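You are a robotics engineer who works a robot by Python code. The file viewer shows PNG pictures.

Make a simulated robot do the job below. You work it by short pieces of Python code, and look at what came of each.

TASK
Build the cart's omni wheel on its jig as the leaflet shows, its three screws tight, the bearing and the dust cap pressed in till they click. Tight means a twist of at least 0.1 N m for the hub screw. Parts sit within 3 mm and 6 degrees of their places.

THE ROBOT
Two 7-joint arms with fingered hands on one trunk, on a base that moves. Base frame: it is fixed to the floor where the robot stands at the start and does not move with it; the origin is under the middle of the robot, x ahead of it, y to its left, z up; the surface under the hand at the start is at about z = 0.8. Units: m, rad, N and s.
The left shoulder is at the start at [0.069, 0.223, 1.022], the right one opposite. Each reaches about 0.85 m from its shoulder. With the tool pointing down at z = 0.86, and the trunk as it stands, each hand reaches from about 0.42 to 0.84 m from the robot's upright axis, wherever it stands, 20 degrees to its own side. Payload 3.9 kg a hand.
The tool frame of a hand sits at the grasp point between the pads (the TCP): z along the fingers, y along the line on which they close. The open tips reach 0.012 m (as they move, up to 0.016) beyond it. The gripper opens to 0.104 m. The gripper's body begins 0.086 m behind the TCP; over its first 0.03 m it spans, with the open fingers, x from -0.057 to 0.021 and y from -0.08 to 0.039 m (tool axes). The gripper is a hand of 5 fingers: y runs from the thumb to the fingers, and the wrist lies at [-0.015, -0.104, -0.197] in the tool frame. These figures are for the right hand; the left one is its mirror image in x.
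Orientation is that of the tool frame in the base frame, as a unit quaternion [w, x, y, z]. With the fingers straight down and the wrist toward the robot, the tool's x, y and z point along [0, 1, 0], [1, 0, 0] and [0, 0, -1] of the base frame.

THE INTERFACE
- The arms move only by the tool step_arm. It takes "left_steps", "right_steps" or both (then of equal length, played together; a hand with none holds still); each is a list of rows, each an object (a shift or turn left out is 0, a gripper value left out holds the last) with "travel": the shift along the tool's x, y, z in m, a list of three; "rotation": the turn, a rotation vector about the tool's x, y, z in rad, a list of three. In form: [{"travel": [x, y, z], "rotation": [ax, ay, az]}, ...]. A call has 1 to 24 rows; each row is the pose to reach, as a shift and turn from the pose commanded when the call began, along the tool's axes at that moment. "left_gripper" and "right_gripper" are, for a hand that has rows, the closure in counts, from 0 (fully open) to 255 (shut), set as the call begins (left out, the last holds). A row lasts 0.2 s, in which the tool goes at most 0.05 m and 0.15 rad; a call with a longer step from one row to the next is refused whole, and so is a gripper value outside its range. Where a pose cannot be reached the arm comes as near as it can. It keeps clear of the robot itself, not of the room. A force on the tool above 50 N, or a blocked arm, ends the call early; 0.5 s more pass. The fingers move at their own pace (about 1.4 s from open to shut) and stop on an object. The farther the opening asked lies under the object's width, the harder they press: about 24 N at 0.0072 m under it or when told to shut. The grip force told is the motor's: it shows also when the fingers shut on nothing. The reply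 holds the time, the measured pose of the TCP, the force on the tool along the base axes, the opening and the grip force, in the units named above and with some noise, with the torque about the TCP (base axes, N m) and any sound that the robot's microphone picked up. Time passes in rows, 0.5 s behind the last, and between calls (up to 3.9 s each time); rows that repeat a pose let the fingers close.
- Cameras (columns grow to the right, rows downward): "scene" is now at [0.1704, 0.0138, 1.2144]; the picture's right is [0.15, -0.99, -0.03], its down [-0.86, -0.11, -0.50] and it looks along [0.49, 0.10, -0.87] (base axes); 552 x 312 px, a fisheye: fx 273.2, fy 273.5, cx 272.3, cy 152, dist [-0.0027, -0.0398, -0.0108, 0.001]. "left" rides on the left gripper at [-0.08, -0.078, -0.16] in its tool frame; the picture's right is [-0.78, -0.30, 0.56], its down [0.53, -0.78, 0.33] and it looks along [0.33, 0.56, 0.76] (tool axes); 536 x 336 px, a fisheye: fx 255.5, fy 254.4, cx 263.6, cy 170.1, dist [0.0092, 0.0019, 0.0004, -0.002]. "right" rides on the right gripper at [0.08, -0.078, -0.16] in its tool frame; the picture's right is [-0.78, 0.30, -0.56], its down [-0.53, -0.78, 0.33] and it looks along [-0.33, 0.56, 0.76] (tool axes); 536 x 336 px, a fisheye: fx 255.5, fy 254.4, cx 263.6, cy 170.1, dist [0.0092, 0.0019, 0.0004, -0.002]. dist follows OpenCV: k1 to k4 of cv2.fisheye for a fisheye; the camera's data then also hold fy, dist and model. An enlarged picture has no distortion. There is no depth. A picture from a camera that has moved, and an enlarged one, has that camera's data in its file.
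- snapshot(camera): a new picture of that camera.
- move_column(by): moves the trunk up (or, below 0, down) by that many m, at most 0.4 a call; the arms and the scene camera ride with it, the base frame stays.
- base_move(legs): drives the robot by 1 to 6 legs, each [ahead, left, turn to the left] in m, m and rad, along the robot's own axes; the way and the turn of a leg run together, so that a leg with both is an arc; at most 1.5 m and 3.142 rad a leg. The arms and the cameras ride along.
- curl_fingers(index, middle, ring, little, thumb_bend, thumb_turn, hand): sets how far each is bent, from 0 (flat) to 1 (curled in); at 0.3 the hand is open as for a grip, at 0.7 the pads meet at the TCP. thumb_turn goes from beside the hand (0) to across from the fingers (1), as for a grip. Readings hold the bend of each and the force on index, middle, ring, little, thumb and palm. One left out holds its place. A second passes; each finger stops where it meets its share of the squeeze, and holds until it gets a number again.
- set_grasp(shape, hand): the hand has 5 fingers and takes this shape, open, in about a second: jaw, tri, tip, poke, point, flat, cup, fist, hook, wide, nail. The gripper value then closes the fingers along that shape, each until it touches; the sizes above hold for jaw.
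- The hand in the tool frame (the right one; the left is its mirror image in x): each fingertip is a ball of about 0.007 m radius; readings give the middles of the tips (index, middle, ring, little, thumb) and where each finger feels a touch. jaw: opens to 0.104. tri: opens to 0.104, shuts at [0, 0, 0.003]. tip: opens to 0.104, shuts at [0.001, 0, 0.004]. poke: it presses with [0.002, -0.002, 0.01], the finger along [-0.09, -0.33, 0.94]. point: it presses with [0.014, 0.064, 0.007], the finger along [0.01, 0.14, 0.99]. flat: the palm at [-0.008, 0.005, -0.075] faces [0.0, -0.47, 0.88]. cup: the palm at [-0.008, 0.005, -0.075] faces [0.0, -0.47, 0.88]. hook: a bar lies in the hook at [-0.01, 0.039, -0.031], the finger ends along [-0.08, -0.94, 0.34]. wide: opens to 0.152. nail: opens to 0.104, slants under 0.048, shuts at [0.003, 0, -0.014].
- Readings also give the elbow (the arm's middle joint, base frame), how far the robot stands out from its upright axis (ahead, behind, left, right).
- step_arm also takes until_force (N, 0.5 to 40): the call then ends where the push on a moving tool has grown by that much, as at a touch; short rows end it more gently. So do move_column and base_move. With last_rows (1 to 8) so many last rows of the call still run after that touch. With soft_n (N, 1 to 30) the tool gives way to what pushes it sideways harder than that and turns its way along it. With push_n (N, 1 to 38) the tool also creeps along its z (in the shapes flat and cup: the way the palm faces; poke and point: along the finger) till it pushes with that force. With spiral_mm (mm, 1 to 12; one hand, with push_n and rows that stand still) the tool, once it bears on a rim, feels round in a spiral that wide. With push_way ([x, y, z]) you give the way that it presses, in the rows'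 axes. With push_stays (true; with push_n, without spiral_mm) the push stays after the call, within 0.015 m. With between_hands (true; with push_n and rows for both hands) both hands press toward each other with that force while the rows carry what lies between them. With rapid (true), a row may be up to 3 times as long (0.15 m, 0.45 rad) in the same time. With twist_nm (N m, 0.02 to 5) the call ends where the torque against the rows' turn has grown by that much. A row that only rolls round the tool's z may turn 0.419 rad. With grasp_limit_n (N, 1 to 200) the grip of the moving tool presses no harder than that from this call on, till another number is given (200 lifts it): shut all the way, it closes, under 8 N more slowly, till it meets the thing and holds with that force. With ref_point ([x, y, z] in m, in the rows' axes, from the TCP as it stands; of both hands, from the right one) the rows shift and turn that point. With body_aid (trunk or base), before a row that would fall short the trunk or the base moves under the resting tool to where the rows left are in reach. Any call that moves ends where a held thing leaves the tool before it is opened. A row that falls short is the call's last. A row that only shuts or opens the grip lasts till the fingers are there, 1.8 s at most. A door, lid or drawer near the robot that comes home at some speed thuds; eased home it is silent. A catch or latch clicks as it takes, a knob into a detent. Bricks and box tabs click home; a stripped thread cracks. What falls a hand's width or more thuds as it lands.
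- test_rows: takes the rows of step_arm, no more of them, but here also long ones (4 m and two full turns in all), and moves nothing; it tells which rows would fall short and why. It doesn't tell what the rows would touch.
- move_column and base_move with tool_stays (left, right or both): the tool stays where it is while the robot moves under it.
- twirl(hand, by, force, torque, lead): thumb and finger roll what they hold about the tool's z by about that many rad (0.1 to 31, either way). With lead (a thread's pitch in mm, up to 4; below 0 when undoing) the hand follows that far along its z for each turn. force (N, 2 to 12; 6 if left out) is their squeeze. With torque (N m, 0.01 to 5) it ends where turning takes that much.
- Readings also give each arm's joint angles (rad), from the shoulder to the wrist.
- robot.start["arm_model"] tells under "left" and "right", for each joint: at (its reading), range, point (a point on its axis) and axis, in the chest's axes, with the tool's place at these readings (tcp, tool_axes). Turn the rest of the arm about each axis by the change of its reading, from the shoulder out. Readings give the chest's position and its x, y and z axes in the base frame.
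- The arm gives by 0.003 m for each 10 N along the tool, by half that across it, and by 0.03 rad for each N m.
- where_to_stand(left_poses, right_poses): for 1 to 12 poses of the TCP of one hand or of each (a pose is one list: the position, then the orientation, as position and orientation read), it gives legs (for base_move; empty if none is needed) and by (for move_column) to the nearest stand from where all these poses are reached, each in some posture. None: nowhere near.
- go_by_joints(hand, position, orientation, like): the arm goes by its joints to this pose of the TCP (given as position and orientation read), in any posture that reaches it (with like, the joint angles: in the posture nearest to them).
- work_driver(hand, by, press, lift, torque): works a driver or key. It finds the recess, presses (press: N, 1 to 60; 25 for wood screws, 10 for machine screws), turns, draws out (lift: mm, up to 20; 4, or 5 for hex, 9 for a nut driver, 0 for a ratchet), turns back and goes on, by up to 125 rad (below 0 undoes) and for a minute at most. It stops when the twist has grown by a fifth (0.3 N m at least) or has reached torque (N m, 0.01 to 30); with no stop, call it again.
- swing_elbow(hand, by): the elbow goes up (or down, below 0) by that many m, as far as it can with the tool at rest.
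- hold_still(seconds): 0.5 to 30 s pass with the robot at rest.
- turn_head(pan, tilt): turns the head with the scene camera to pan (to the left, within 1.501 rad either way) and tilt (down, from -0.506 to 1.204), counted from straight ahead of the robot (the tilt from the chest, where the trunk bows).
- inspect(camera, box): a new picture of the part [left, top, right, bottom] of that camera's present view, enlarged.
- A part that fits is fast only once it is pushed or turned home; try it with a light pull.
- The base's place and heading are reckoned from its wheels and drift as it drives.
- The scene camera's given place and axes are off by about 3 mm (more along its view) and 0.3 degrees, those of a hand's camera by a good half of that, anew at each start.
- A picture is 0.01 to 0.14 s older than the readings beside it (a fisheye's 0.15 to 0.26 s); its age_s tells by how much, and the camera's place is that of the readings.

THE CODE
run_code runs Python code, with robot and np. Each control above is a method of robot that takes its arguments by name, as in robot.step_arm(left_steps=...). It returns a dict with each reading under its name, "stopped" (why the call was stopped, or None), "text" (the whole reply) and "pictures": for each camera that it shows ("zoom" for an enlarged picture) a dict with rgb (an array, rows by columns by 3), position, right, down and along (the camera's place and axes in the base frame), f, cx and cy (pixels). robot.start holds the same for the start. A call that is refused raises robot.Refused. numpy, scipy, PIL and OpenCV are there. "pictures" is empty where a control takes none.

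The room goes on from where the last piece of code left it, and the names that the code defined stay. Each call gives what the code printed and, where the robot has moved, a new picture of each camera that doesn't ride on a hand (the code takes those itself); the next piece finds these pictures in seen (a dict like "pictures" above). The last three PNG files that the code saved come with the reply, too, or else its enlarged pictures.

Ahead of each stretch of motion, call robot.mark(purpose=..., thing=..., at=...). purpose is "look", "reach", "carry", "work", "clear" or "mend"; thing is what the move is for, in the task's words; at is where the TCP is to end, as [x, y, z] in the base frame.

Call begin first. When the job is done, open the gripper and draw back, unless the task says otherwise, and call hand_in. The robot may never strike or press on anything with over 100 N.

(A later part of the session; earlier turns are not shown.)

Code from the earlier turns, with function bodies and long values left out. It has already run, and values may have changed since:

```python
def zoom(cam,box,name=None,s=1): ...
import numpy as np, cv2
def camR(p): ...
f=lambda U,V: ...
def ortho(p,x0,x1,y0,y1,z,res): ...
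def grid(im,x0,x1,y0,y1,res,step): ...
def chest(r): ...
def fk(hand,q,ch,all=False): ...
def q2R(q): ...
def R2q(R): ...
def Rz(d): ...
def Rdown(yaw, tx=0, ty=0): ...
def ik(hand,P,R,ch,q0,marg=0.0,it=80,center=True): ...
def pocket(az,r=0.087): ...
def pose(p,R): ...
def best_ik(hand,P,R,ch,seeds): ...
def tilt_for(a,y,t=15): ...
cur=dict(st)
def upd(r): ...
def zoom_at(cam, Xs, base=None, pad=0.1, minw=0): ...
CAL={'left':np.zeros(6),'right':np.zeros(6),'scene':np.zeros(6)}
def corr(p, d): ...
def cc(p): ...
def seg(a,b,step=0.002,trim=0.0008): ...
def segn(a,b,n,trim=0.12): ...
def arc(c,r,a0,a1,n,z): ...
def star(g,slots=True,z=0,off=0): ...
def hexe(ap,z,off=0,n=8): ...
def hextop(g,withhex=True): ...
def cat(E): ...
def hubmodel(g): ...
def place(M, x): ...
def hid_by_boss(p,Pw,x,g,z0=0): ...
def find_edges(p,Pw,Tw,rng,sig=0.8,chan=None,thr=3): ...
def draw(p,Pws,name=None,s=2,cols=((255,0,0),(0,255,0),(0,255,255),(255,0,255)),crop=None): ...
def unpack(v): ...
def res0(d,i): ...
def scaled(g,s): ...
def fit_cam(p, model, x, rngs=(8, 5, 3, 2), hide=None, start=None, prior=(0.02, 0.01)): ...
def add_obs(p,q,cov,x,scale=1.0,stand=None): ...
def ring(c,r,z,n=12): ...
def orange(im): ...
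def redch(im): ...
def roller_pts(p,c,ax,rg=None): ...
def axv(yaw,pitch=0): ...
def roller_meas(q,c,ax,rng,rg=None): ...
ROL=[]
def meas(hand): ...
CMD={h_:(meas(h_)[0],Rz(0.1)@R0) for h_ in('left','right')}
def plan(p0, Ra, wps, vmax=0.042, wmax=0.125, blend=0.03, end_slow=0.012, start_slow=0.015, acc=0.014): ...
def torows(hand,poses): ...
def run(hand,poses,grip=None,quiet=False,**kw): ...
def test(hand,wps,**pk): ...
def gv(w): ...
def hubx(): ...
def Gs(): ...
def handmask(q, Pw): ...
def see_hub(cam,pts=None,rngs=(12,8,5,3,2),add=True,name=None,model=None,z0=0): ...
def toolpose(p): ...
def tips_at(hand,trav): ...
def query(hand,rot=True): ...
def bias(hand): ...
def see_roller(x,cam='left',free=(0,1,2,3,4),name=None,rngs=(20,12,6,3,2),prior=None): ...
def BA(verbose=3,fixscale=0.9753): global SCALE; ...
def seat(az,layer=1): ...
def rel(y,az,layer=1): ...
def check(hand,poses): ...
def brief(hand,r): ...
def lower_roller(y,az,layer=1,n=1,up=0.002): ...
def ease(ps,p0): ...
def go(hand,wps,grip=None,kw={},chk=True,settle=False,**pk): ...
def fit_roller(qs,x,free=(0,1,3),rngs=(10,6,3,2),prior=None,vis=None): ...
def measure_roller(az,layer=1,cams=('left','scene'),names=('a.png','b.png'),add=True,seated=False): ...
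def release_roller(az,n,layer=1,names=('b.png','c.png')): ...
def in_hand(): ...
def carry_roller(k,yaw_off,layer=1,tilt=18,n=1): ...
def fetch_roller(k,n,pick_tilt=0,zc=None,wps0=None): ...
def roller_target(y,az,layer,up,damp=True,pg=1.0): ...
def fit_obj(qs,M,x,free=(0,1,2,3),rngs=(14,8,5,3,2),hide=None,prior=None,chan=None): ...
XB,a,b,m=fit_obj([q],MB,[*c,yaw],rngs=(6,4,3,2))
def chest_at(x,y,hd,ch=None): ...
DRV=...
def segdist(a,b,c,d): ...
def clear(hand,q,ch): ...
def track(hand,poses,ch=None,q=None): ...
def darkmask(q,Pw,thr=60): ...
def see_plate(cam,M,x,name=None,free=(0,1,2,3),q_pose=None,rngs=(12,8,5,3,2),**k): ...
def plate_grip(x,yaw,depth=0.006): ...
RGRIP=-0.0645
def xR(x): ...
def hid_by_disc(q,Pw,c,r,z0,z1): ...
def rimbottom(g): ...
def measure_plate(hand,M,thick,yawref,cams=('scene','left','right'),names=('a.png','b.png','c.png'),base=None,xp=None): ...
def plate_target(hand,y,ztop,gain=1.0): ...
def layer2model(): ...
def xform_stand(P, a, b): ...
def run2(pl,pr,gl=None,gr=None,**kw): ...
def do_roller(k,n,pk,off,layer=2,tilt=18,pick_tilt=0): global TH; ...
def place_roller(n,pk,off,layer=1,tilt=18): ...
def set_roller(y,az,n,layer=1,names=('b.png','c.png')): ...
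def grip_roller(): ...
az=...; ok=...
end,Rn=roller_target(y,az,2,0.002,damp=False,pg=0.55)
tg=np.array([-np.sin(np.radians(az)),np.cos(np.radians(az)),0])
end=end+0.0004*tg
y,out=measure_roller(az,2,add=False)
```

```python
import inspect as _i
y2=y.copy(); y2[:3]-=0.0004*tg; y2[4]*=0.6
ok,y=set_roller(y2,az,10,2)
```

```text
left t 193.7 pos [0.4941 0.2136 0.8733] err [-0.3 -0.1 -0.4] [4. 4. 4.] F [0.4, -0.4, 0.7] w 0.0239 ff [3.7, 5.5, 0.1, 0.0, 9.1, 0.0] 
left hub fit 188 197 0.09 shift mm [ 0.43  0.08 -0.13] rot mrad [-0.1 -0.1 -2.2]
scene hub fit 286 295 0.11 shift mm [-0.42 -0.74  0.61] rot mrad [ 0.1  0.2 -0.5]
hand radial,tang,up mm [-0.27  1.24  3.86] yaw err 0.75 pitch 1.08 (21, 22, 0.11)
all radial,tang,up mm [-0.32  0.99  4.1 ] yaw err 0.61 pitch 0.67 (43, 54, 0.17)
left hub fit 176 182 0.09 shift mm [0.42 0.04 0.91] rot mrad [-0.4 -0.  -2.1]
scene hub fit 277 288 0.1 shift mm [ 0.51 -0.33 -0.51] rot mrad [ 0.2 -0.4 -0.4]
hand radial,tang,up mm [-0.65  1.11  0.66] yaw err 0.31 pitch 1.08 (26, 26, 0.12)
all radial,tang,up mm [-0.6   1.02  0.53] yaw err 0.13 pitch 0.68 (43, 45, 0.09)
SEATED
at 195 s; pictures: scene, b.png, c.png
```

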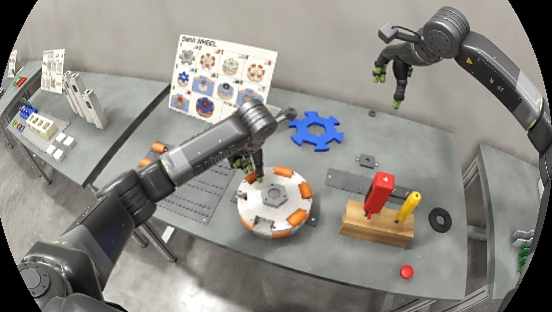

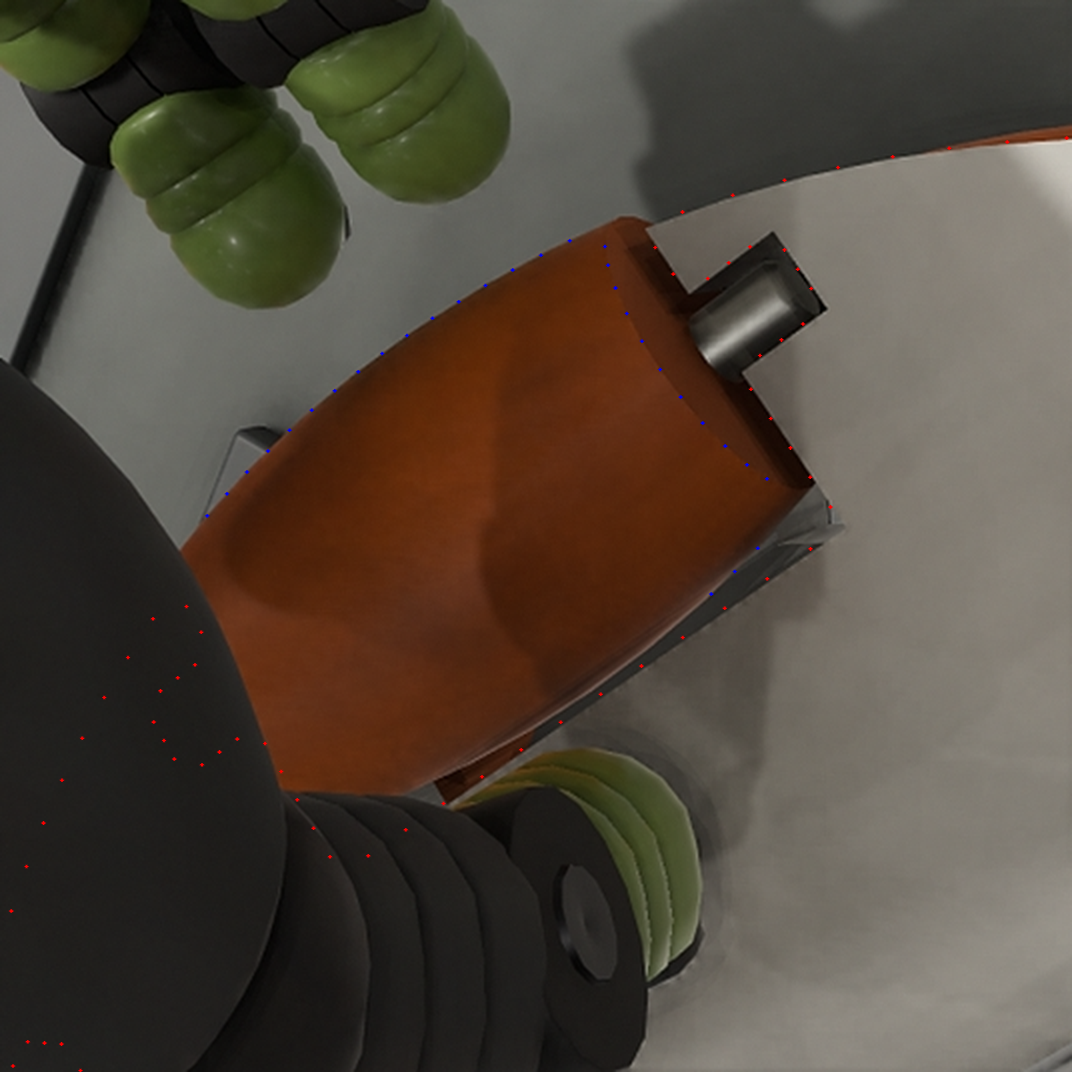

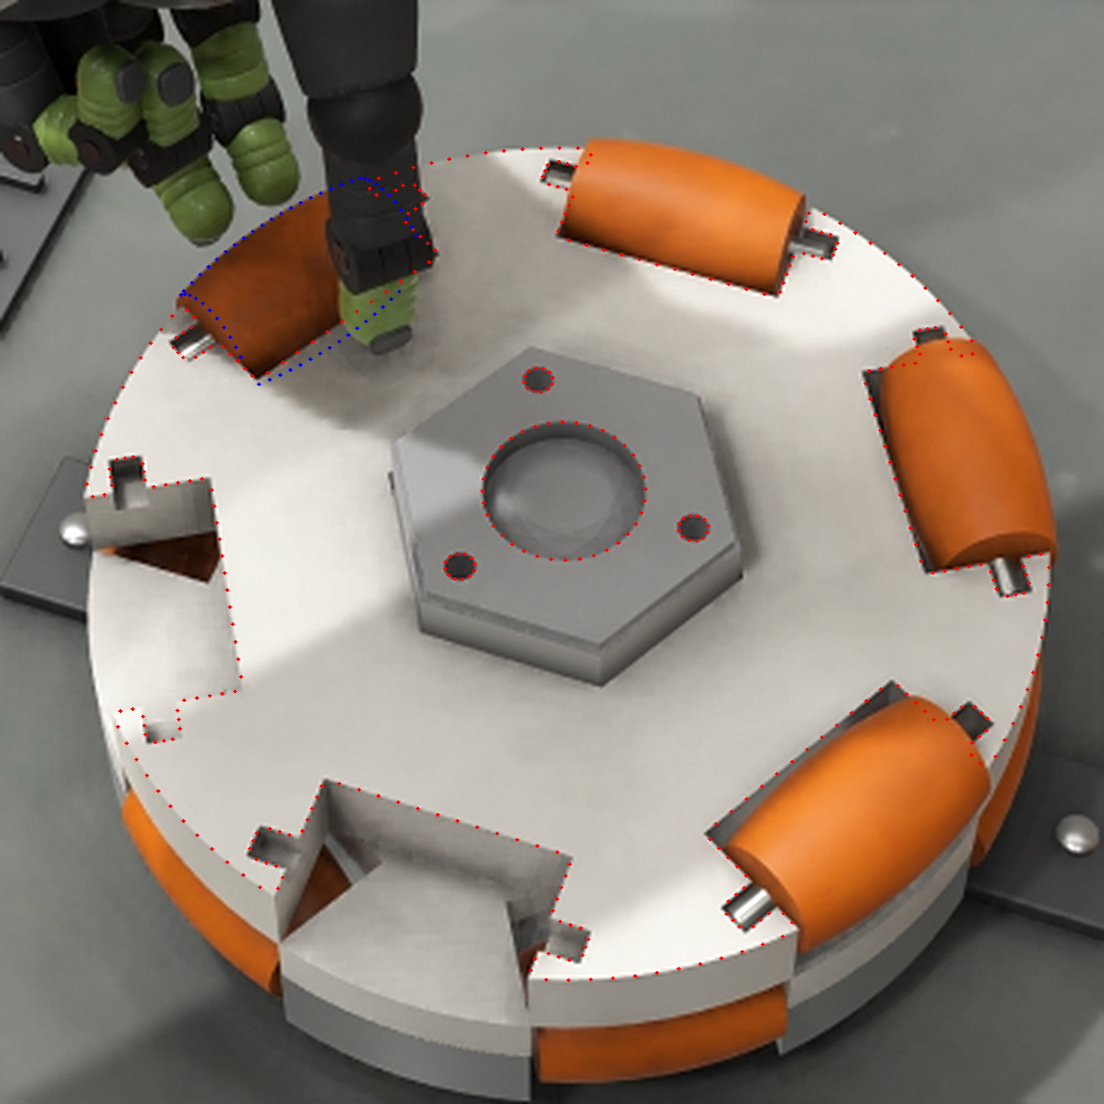

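```python
print(ROL[10],ROL[11])
ok,y,az=do_roller(10,11,150,-180)
```

```text
[ 0.5135  0.5805  0.8188 79.35    0.    ] [ 0.5874  0.5668  0.8188 79.35    0.    ]
left t 199.4 pos [0.5148 0.5802 0.8253] err [ 0.3 -0.1  0.8] [ 1. -2. -2.] F [-0.6, 0.6, 0.2] w 0.0464 ff [0.1, 0.1, 0.0, 0.0, 0.1, 0.1] 
left t 200.9 pos [0.5152 0.58   0.8257] err [ 0.7 -0.3  1.2] [ 0.  0. -2.] F [0.7, -0.7, -0.1] w 0.0235 ff [6.3, 3.2, 0.0, 0.0, 8.6, 0.0] 
in hand [ 0.7 -1.6  7.4] [89.4 -1. ] (45, 47, 0.08)
left t 205.2 pos [0.35   0.1651 0.8935] err [0.8 1.6 0. ] [-4.  5. -3.] F [0.8, -0.7, -0.3] w 0.0224 ff [6.5, 3.2, 0.0, 0.1, 9.4, 0.0] 
left hub fit 79 95 0.08 shift mm [ 1.08  1.57 -1.74] rot mrad [ 1.7 -0.8  3. ]
scene hub fit 201 218 0.09 shift mm [ 0.33 -0.39 -0.47] rot mrad [ 0.2 -0.2 -0.4]
hand radial,tang,up mm [ 0.47  1.01 23.73] yaw err -0.87 pitch -0.15 (45, 45, 0.1)
all radial,tang,up mm [ 0.58  1.06 23.85] yaw err -0.84 pitch -0.14 (70, 76, 0.17)
left t 206.0 pos [0.3507 0.1648 0.8883] err [1.  0.7 0.7] [ 3. -1. -4.] F [-0.5, 0.1, -1.2] w 0.0224 ff [6.5, 3.1, 0.0, 0.1, 9.4, 0.0] 
left hub fit 92 102 0.09 shift mm [ 0.98 -0.6  -2.  ] rot mrad [-1.7 -1.   0.1]
scene hub fit 203 221 0.08 shift mm [ 0.48 -0.28 -0.52] rot mrad [-0.  -0.5 -0.4]
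hand radial,tang,up mm [ 0.03 -0.65 17.91] yaw err 0.22 pitch 0.68 (46, 46, 0.09)
all radial,tang,up mm [-0.01 -0.67 17.87] yaw err 0.23 pitch 0.71 (73, 81, 0.13)
left t 207.2 pos [0.3502 0.1646 0.8837] err [0. 0. 0.] [1. 1. 2.] F [-0.7, 0.4, -0.9] w 0.023 ff [6.6, 3.7, 0.1, 0.0, 9.4, 0.0] STOP:stopped in row 4 (left hand): the force on the tool changed by as much as was asked; the commanded pose now lies on the row's line, as far along as th
left hub fit 89 103 0.09 shift mm [ 0.59  0.35 -0.62] rot mrad [-1.  -0.2  2. ]
scene hub fit 206 223 0.08 shift mm [ 0.54  0.14 -0.56] rot mrad [-0.2 -0.4 -0.2]
hand radial,tang,up mm [-0.94 -1.07 13.77] yaw err 0.21 pitch 2.7 (34, 34, 0.06)
all radial,tang,up mm [-0.6  -0.93 14.1 ] yaw err 0.48 pitch 2.9 (49, 59, 0.17)
NOT DOWN
[0.281, 0.623, -1.04, 2.232, -0.262, -1.274, 1.08]
at 207 s; pictures: scene, a.png, b.png, c.png
```

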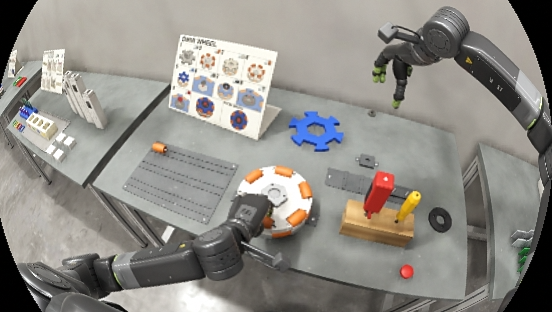

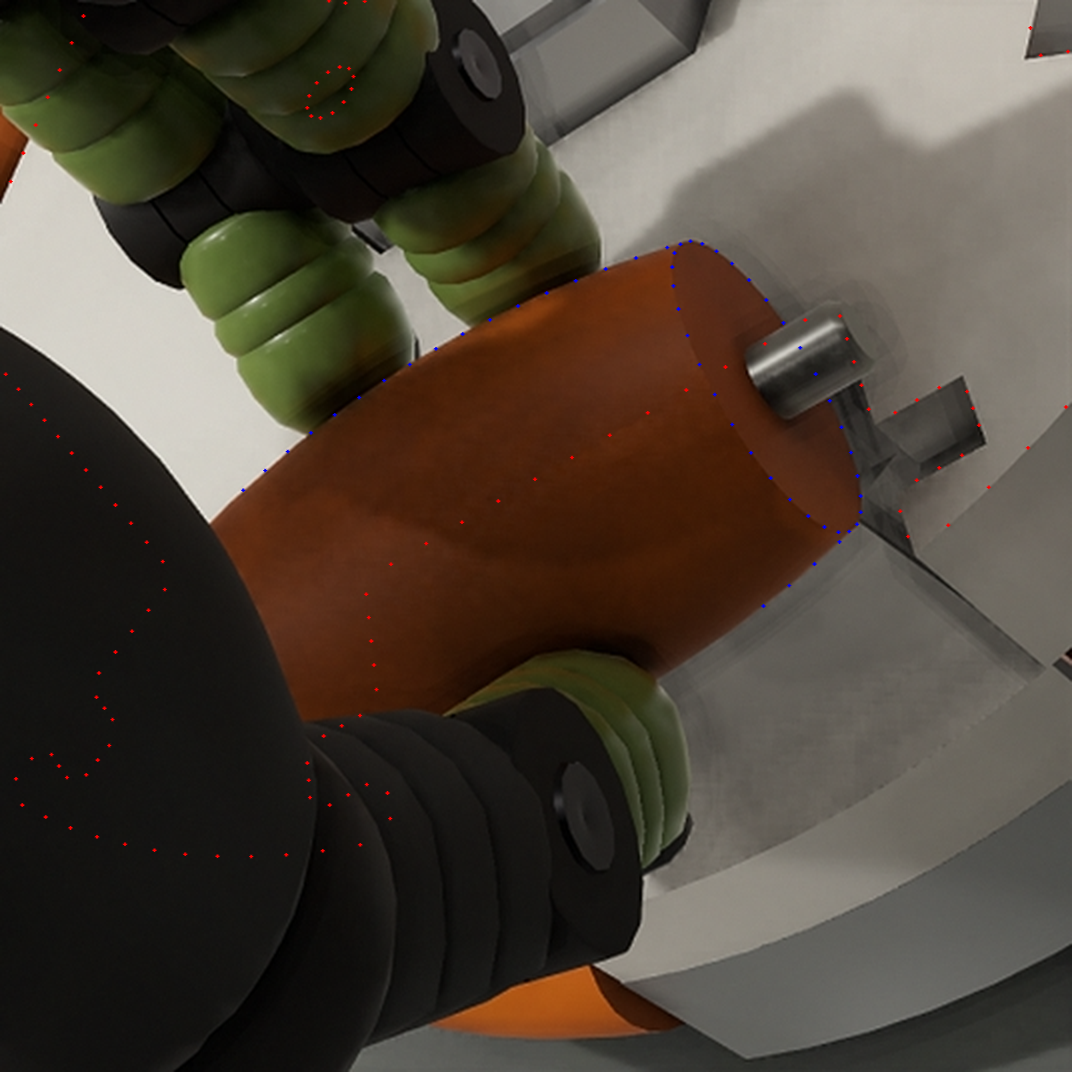

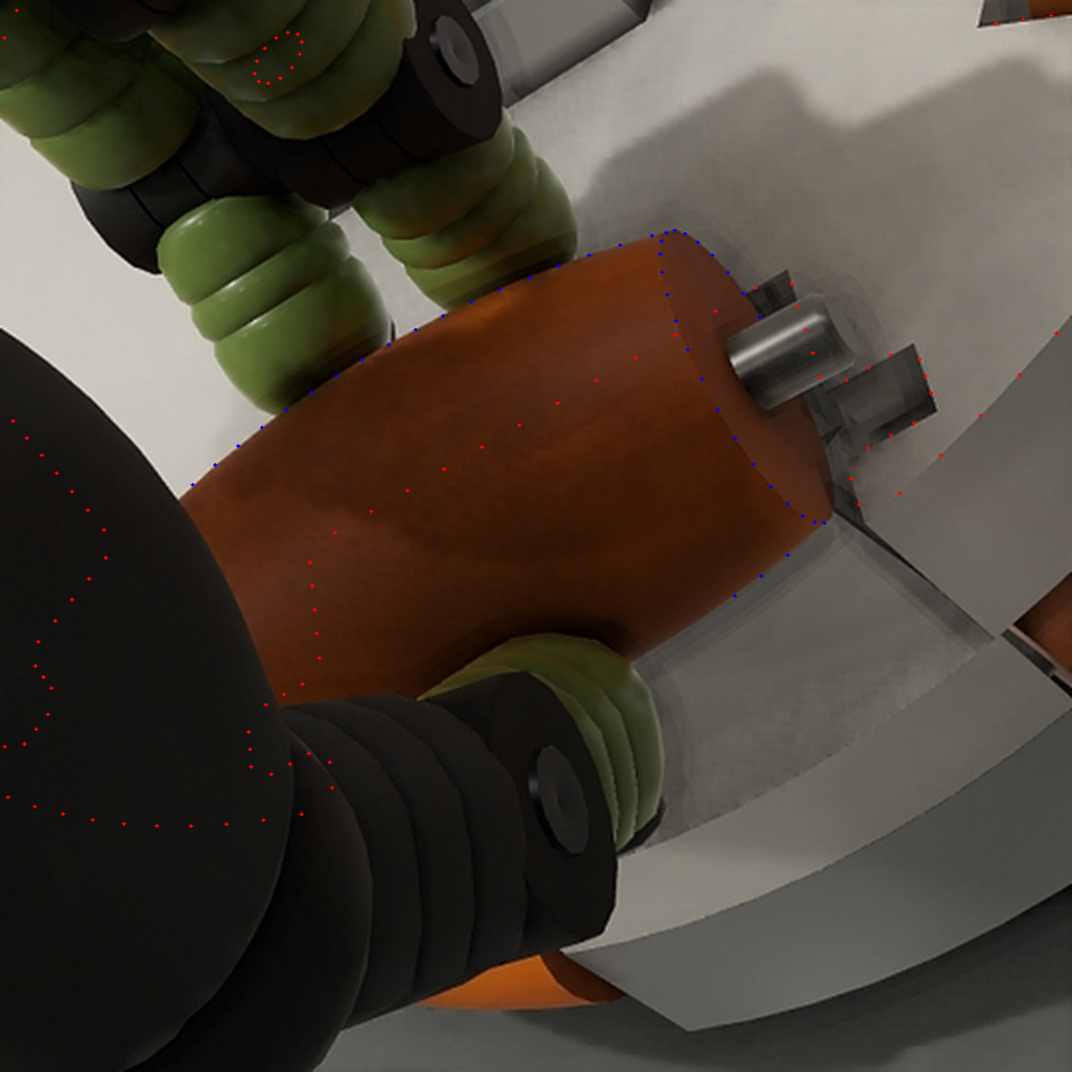

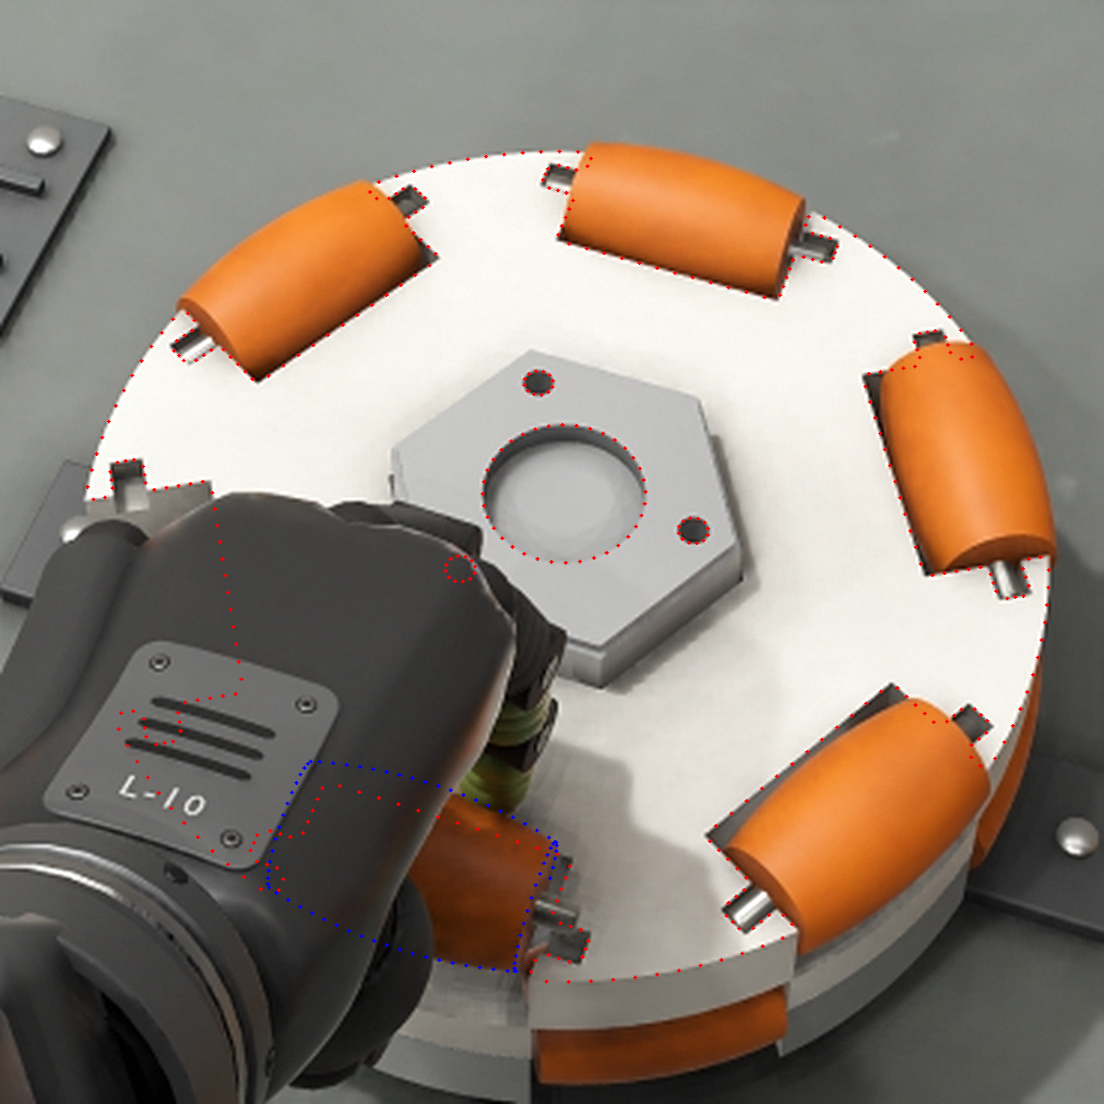

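```python
end,Rn=roller_target(y,az,2,0.002,damp=True,pg=0.55)
robot.mark(purpose='mend',thing='roller 11',at=(end+[0,0,0.0145]).tolist())
go('left',[(end+[0,0,0.0145],Rn)],settle=True,chk=False)
y,out=measure_roller(az,2,add=False)
e=rel(y,az,2); print(e)
if abs(e[1])<0.5 and abs(e[0])<1.3:
    ok,y=set_roller(y,az,11,2)
```

```text
left t 208.2 pos [0.35   0.1634 0.8871] err [ 0.8 -0.2  0.4] [1. 4. 2.] F [-0.5, 0.2, -1.1] w 0.0229 ff [6.5, 3.5, 0.1, 0.0, 9.5, 0.0] 
left hub fit 83 100 0.1 shift mm [0.24 0.04 0.86] rot mrad [ 0.1 -2.  -0.1]
scene hub fit 209 227 0.09 shift mm [ 0.51 -0.38 -0.57] rot mrad [ 0.3 -0.7 -0.4]
hand radial,tang,up mm [-0.04 -0.27 16.27] yaw err -0.15 pitch 0.63 (37, 38, 0.09)
all radial,tang,up mm [ 0.11 -0.21 16.41] yaw err 0.17 pitch 0.87 (60, 70, 0.2)
[ 0.112  -0.2078 16.405 ]
left t 209.5 pos [0.3497 0.1642 0.874 ] err [0.4 0.6 1.7] [6. 1. 3.] F [-0.3, 1.4, 1.3] w 0.023 ff [6.5, 4.5, 0.0, 0.0, 9.7, 0.0] 
left hub fit 97 113 0.11 shift mm [ 1.52  0.44 -0.28] rot mrad [-3.2 -2.6 -1.4]
scene hub fit 211 222 0.08 shift mm [ 0.27 -0.41 -0.38] rot mrad [ 0.4 -0.5 -0.3]
hand radial,tang,up mm [0.4  0.5  3.63] yaw err 0.53 pitch 3.12 (34, 35, 0.07)
all radial,tang,up mm [0.62 0.56 3.85] yaw err 0.65 pitch 3.2 (56, 62, 0.22)
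left hub fit 83 114 0.12 shift mm [ 1.72 -0.07 -0.03] rot mrad [ 0.2 -1.5 -1.9]
scene hub fit 218 234 0.09 shift mm [ 0.44 -0.34 -0.43] rot mrad [ 0.4 -0.3 -0.3]
hand radial,tang,up mm [-0.5  -0.38  0.2 ] yaw err 0.08 pitch 0.25 (34, 35, 0.07)
all radial,tang,up mm [-0.18 -0.24  0.52] yaw err 0.17 pitch 0.27 (58, 63, 0.16)
SEATED
at 211 s; pictures: scene, a.png, b.png, c.png
```

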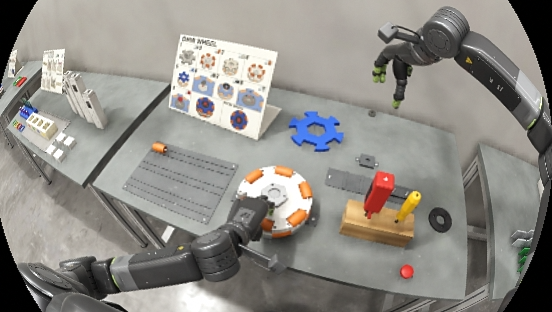

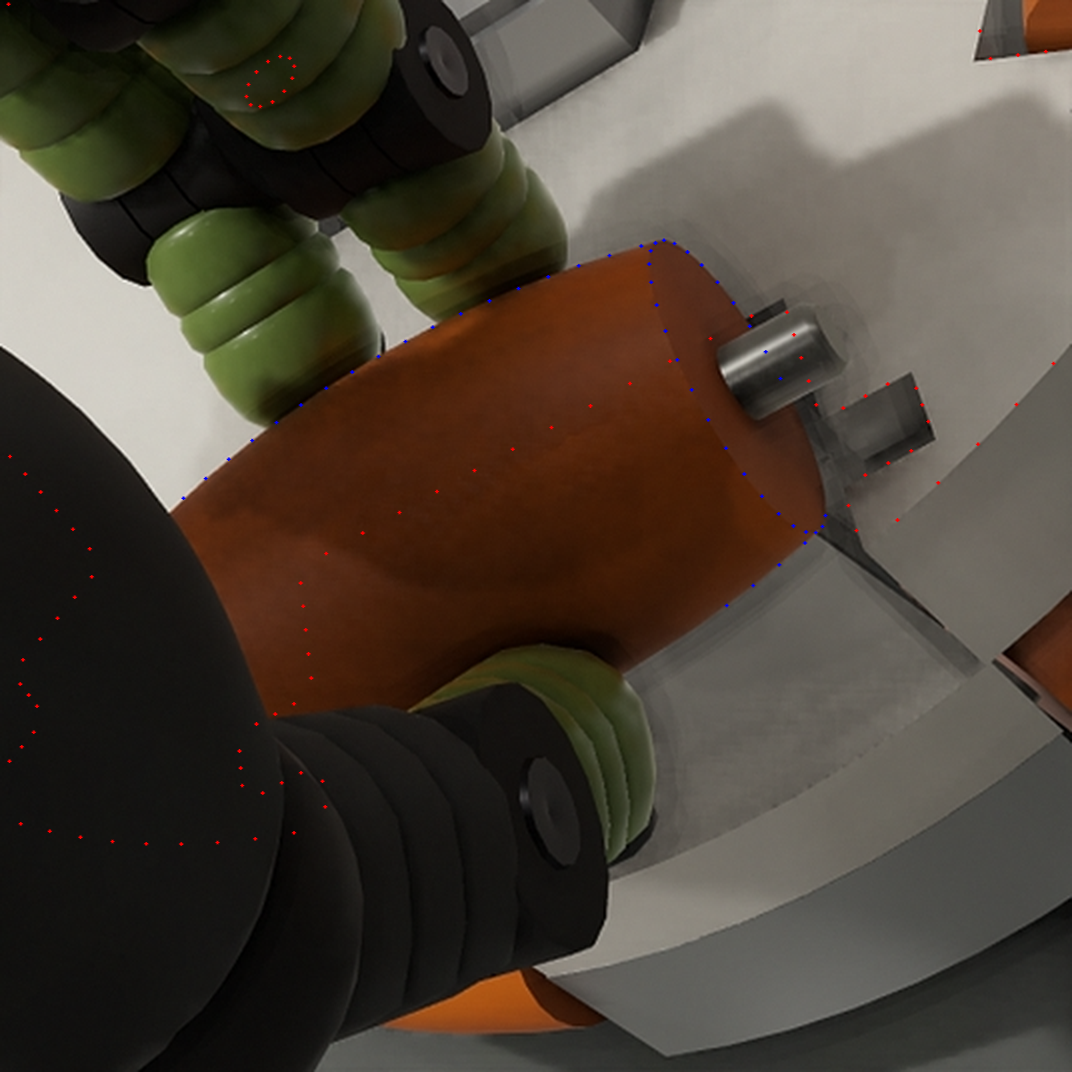

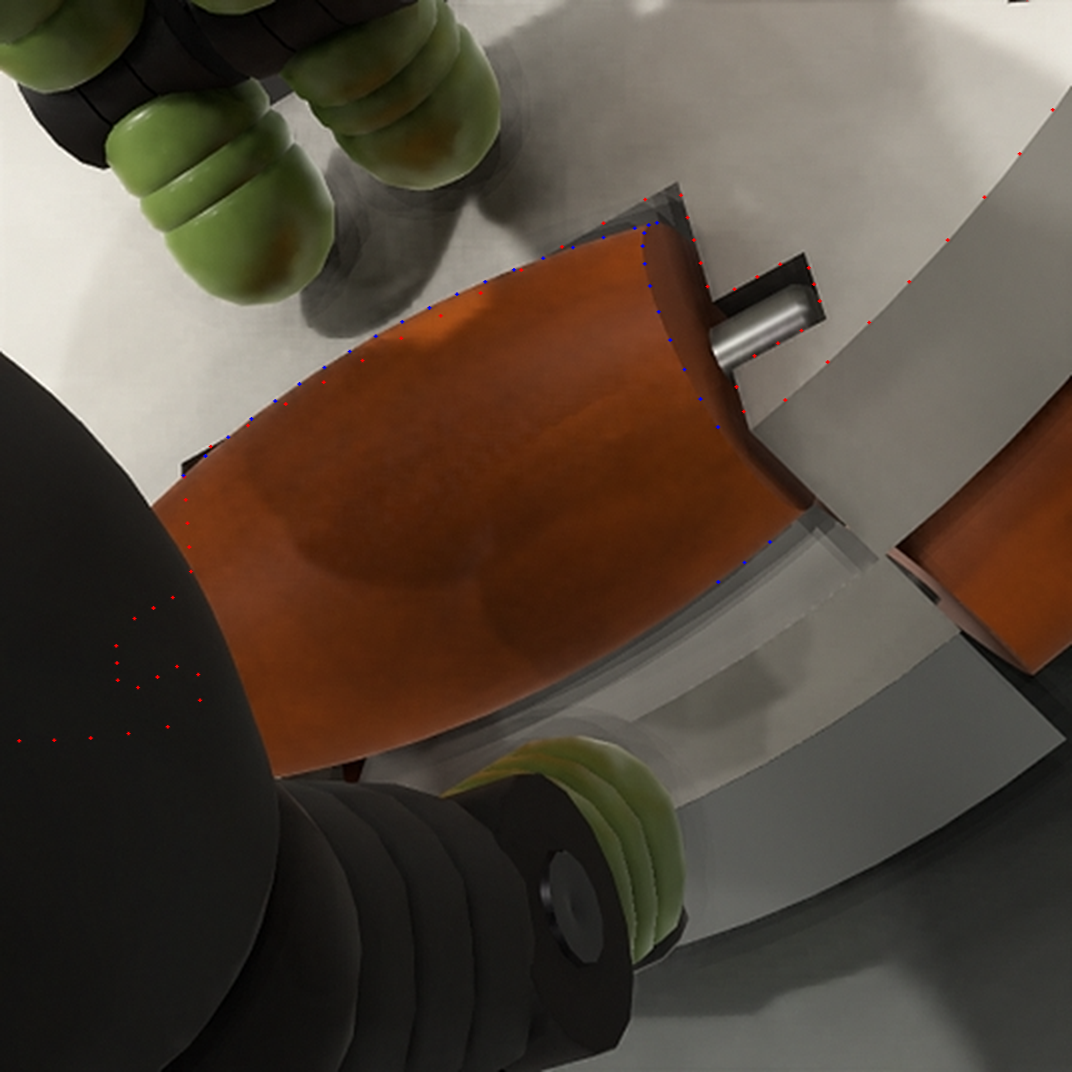

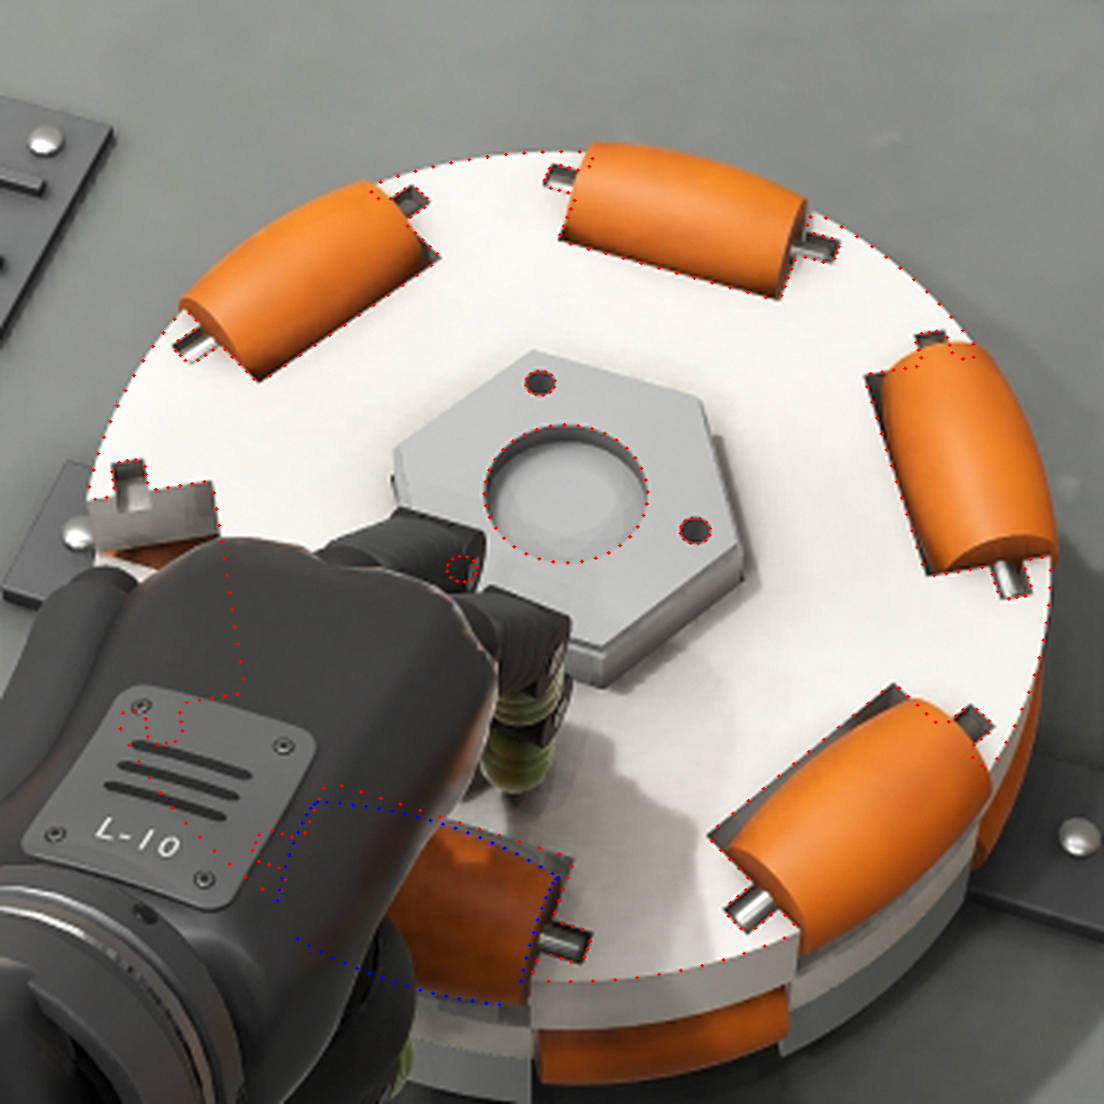

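```python
ok,y,az=do_roller(11,12,90,-180,pick_tilt=-10)
```

```text
left t 215.6 pos [0.5869 0.566  0.8243] err [-0.4 -0.9 -0.3] [-1.  1. -1.] F [-1.0, 0.1, 0.6] w 0.0481 ff [0.0, 0.0, 0.0, 0.0, 0.0, 0.0] 
left t 217.5 pos [0.5872 0.566  0.824 ] err [-0.1 -0.9 -0.6] [-2.  3. -1.] F [-0.5, -0.4, 0.5] w 0.0261 ff [4.0, 3.9, 0.0, 0.0, 8.9, 0.0] 
in hand [2.2 0.1 6.3] [90.5 -0. ] (43, 45, 0.08)
left t 221.8 pos [0.403  0.232  0.8923] err [0.6 2.  0.3] [ 0. -0. -0.] F [-0.1, 0.7, -0.8] w 0.0258 ff [4.1, 4.4, 0.1, 0.0, 8.9, 0.0] 
left hub fit 91 95 0.07 shift mm [ 0.15  0.01 -1.91] rot mrad [1.1 0.2 0.7]
scene hub fit 223 238 0.1 shift mm [ 0.32 -0.33 -0.39] rot mrad [ 0.3 -0.  -0.2]
hand radial,tang,up mm [ 1.22 -1.07 24.74] yaw err 0.15 pitch 0.24 (49, 49, 0.11)
all radial,tang,up mm [ 1.54 -0.95 25.05] yaw err 0.27 pitch 0.27 (103, 111, 0.16)
left t 223.7 pos [0.4021 0.2298 0.8716] err [0. 0. 0.] [0. 5. 3.] F [0.8, 0.0, 0.9] w 0.0258 ff [4.3, 5.5, 0.0, 0.0, 8.7, 0.1] STOP:stopped in row 6 (left hand): the force on the tool changed by as much as was asked; the commanded pose now lies on the row's line, as far along as th
left hub fit 87 101 0.08 shift mm [ 1.41 -1.1  -0.54] rot mrad [-1.7 -0.  -0.3]
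scene hub fit 218 227 0.1 shift mm [ 0.57 -0.23 -0.56] rot mrad [ 0.7  0.1 -0.2]
hand radial,tang,up mm [-0.25 -0.45  3.43] yaw err 0.07 pitch 0.31 (31, 31, 0.09)
all radial,tang,up mm [ 0.04 -0.36  3.68] yaw err 0.24 pitch 0.34 (72, 78, 0.14)
left hub fit 79 100 0.08 shift mm [ 1.69 -1.23 -0.65] rot mrad [-1.6 -2.5  0. ]
scene hub fit 225 245 0.11 shift mm [ 0.4  -0.39 -0.39] rot mrad [ 0.3 -0.1 -0.3]
hand radial,tang,up mm [ 0.76 -0.09  1.11] yaw err 3.34 pitch 2.85 (28, 28, 0.11)
all radial,tang,up mm [-0.35 -0.23  0.13] yaw err 0.11 pitch 0.19 (77, 85, 0.2)
SEATED
[0.604, 0.923, -0.988, 1.71, 1.777, -0.679, -0.983]
at 225 s; pictures: scene, a.png, b.png, c.png
```

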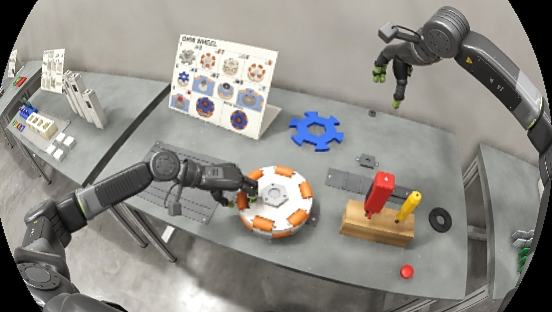

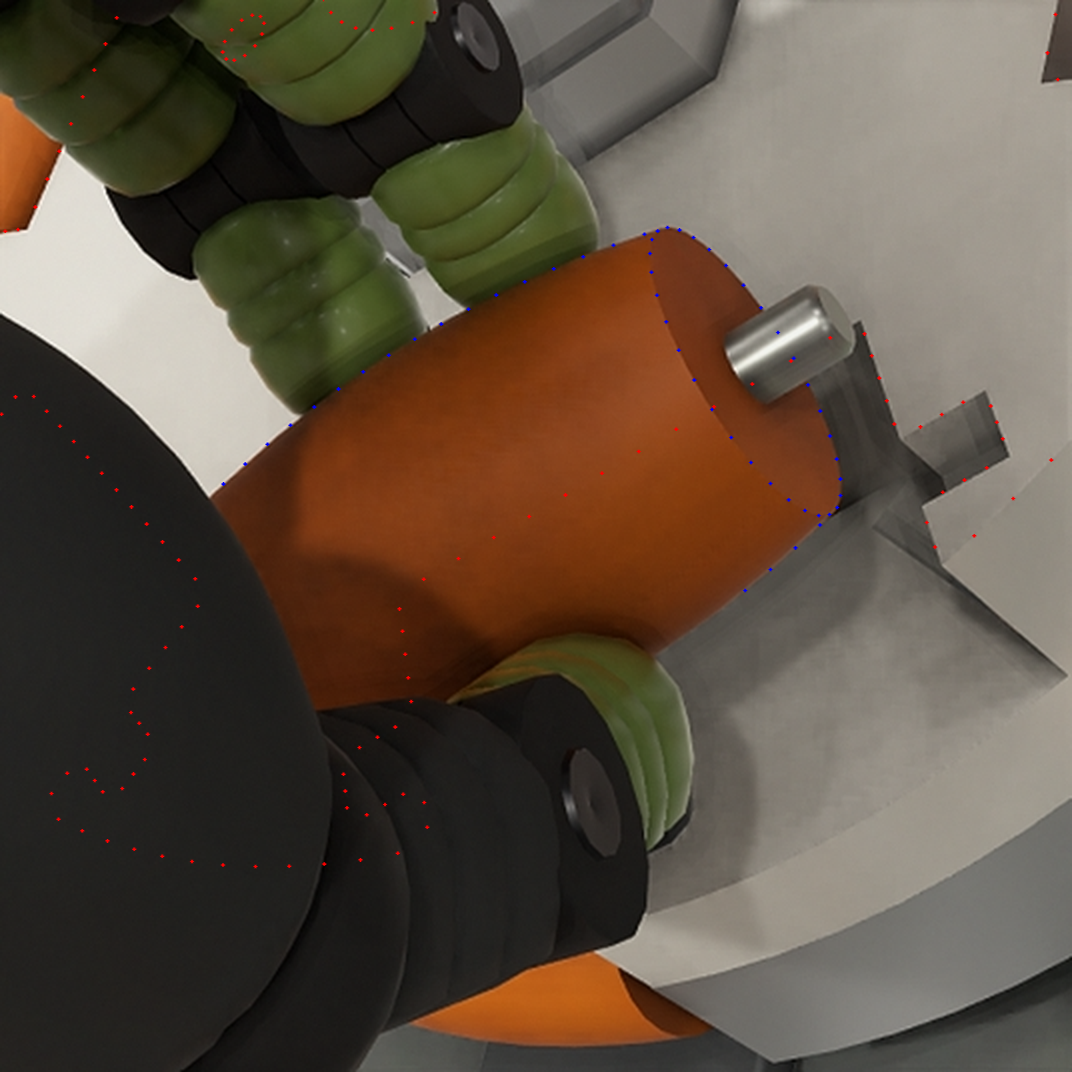

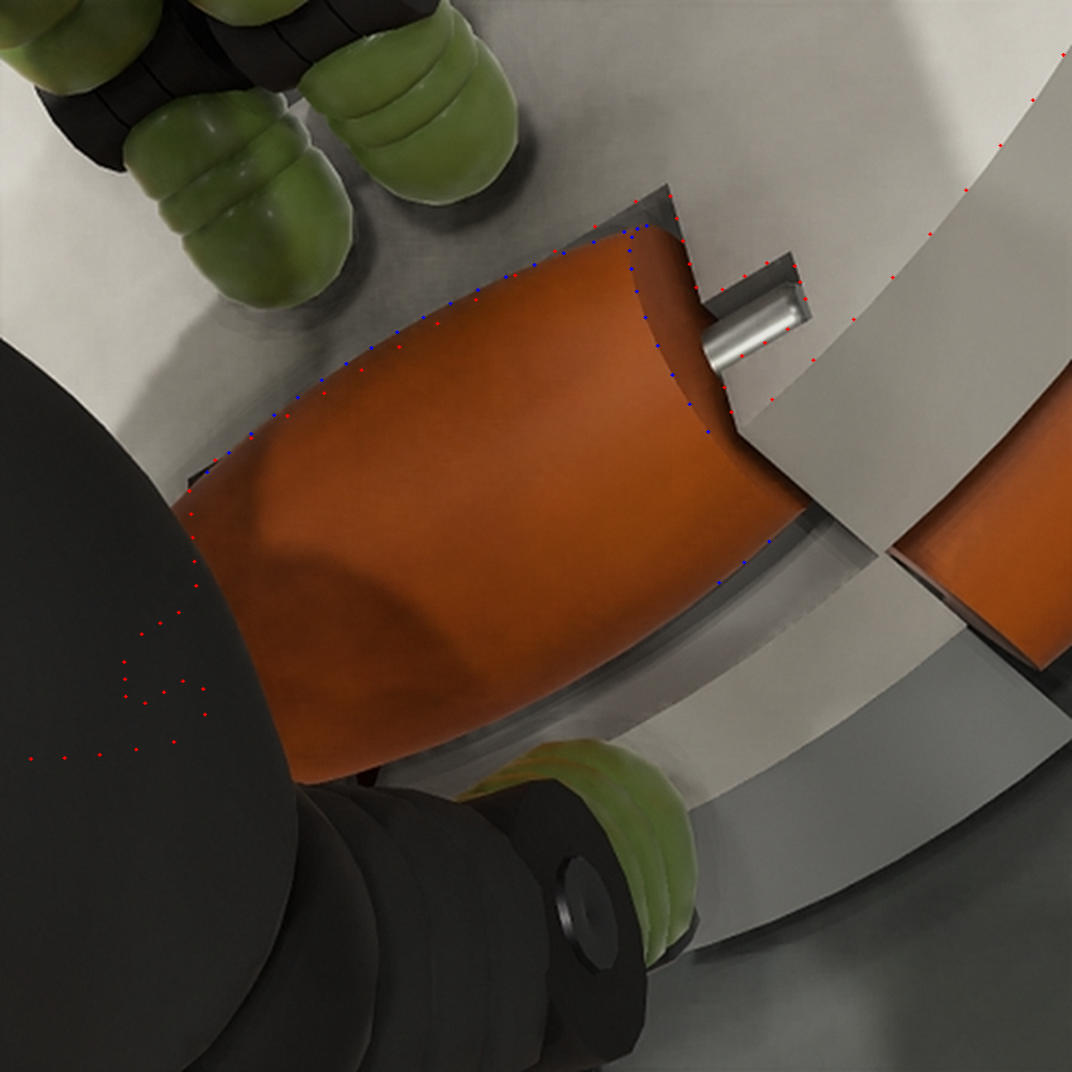

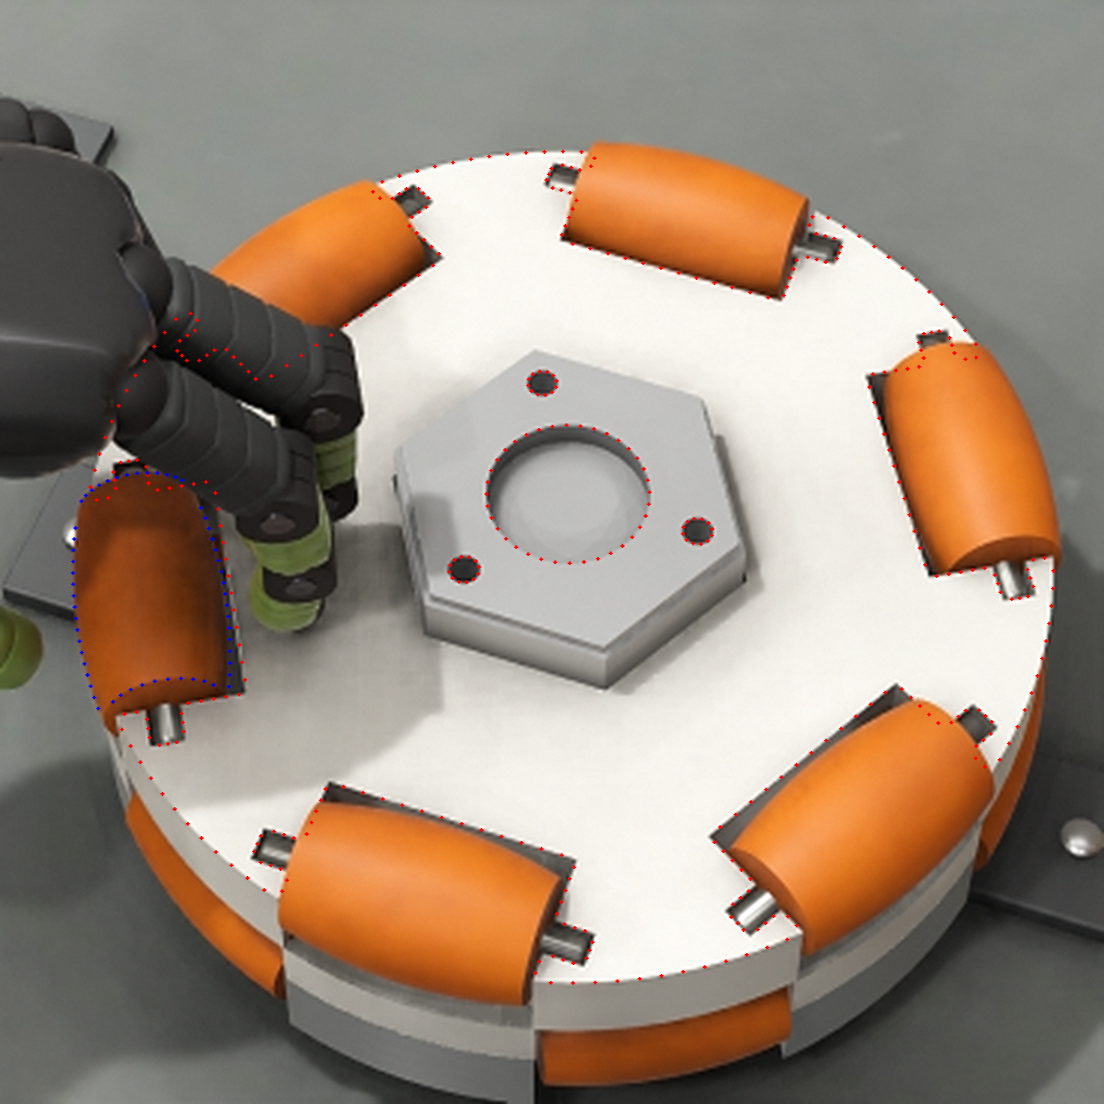

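```python
zoom('scene',[160,30,290,145],'a.png')
```

```text
at 225 s; pictures: a.png
```

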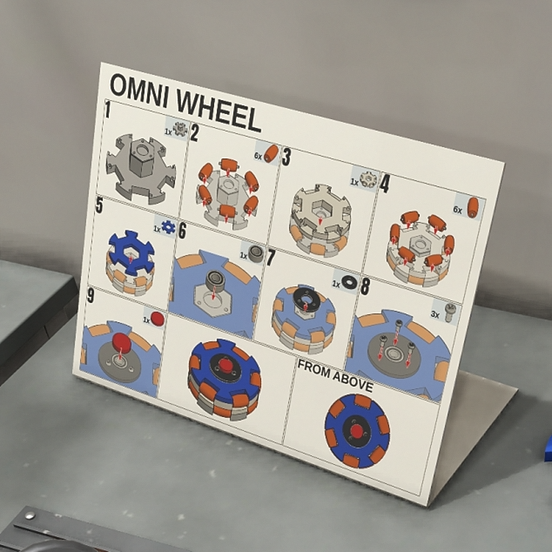

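```python
print(DRV,CAL,RGRIP,XB,cur['text'])
zoom('scene',[340,95,400,135],'a.png')
zoom('scene',[320,140,470,290],'b.png')
zoom('scene',[280,100,355,160],'c.png')
```

```text
[(array([ 0.405 , -0.0905,  0.86  ]), array([ 0.405 , -0.0905,  1.025 ]), 0.03), (array([ 0.3935, -0.178 ,  0.86  ]), array([ 0.3935, -0.178 ,  0.995 ]), 0.02)] {'left': array([-0.0029,  0.0009, -0.0021,  0.0001,  0.0003, -0.0006]), 'right': array([ 0.0011,  0.0003,  0.0028,  0.0006,  0.0015, -0.0009]), 'scene': array([ 0.0056, -0.0015, -0.0037, -0.0015, -0.0022,  0.0036])} -0.0645 [ 0.7652  0.0499  0.812  14.2441] clock: 225.4
left_position: [0.4019, 0.2298, 0.8714]
left_orientation: [0.154, 0.973, 0.169, 0.022]
left_ft_force: [-0.4, 0.9, 0.0]
left_mean force: [0.04, 0.04, 0.33]
left_torque: [0.01, 0.0, 0.0]
left_grip_width: 0.0444
left_finger_force: 0.1
left_shape: tri
left_bend: [0.54, 0.53, 0.96, 0.96, 0.53, 1.0]
left_finger forces: [0.0, 0.1, 0.0, 0.0, 0.0, 0.1]
left_fingertips: [[-0.0067, 0.0293, 0.004], [0.0088, 0.029, 0.0028], [0.0247, -0.0066, -0.0558], [0.036, -0.0081, -0.0619], [-0.0002, -0.0301, 0.0026]]
left_joint angles: [0.604, 0.923, -0.988, 1.71, 1.777, -0.679, -0.983]
left_elbow: [0.1197, 0.5585, 1.0876]
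right_position: [0.5506, -0.0792, 1.1502]
right_orientation: [0.0, 0.614, 0.789, 0.002]
right_ft_force: [-0.5, 1.1, 0.2]
right_mean force: [-0.15, 0.0, -0.18]
right_torque: [0.0, 0.0, 0.03]
right_grip_width: 0.0763
right_finger_force: 0.0
right_shape: tri
right_bend: [0.41, 0.41, 0.95, 0.96, 0.41, 0.99]
right_finger forces: [0.1, 0.1, 0.1, 0.1, 0.0, 0.0]
right_fingertips: [[0.0094, 0.0442, 0.0046], [-0.0088, 0.0452, 0.0039], [-0.0249, -0.0071, -0.0558], [-0.0355, -0.0078, -0.0617], [0.0001, -0.046, 0.0027]]
right_joint angles: [1.765, 0.705, -1.566, 1.583, -1.819, 1.176, -2.454]
right_elbow: [0.246, -0.3384, 1.3064]
left joints allow a turn about the tool's z of: [2.793, -0.175]
trunk travel left (down, up): [-0.371, 0.021]
robot x, y, heading: [-0.0248, 0.087, -0.006]
stands out: [0.647, 0.318, 0.553, 0.487]
chest position: [-0.0489, 0.0835, 1.2552]
chest axes: [[1.0, -0.0058, -0.0037], [0.0058, 1.0, -0.0004], [0.0037, 0.0003, 1.0]]
head pan, tilt: [0.154, 0.841]
at 225 s; pictures: a.png, b.png, c.png
```

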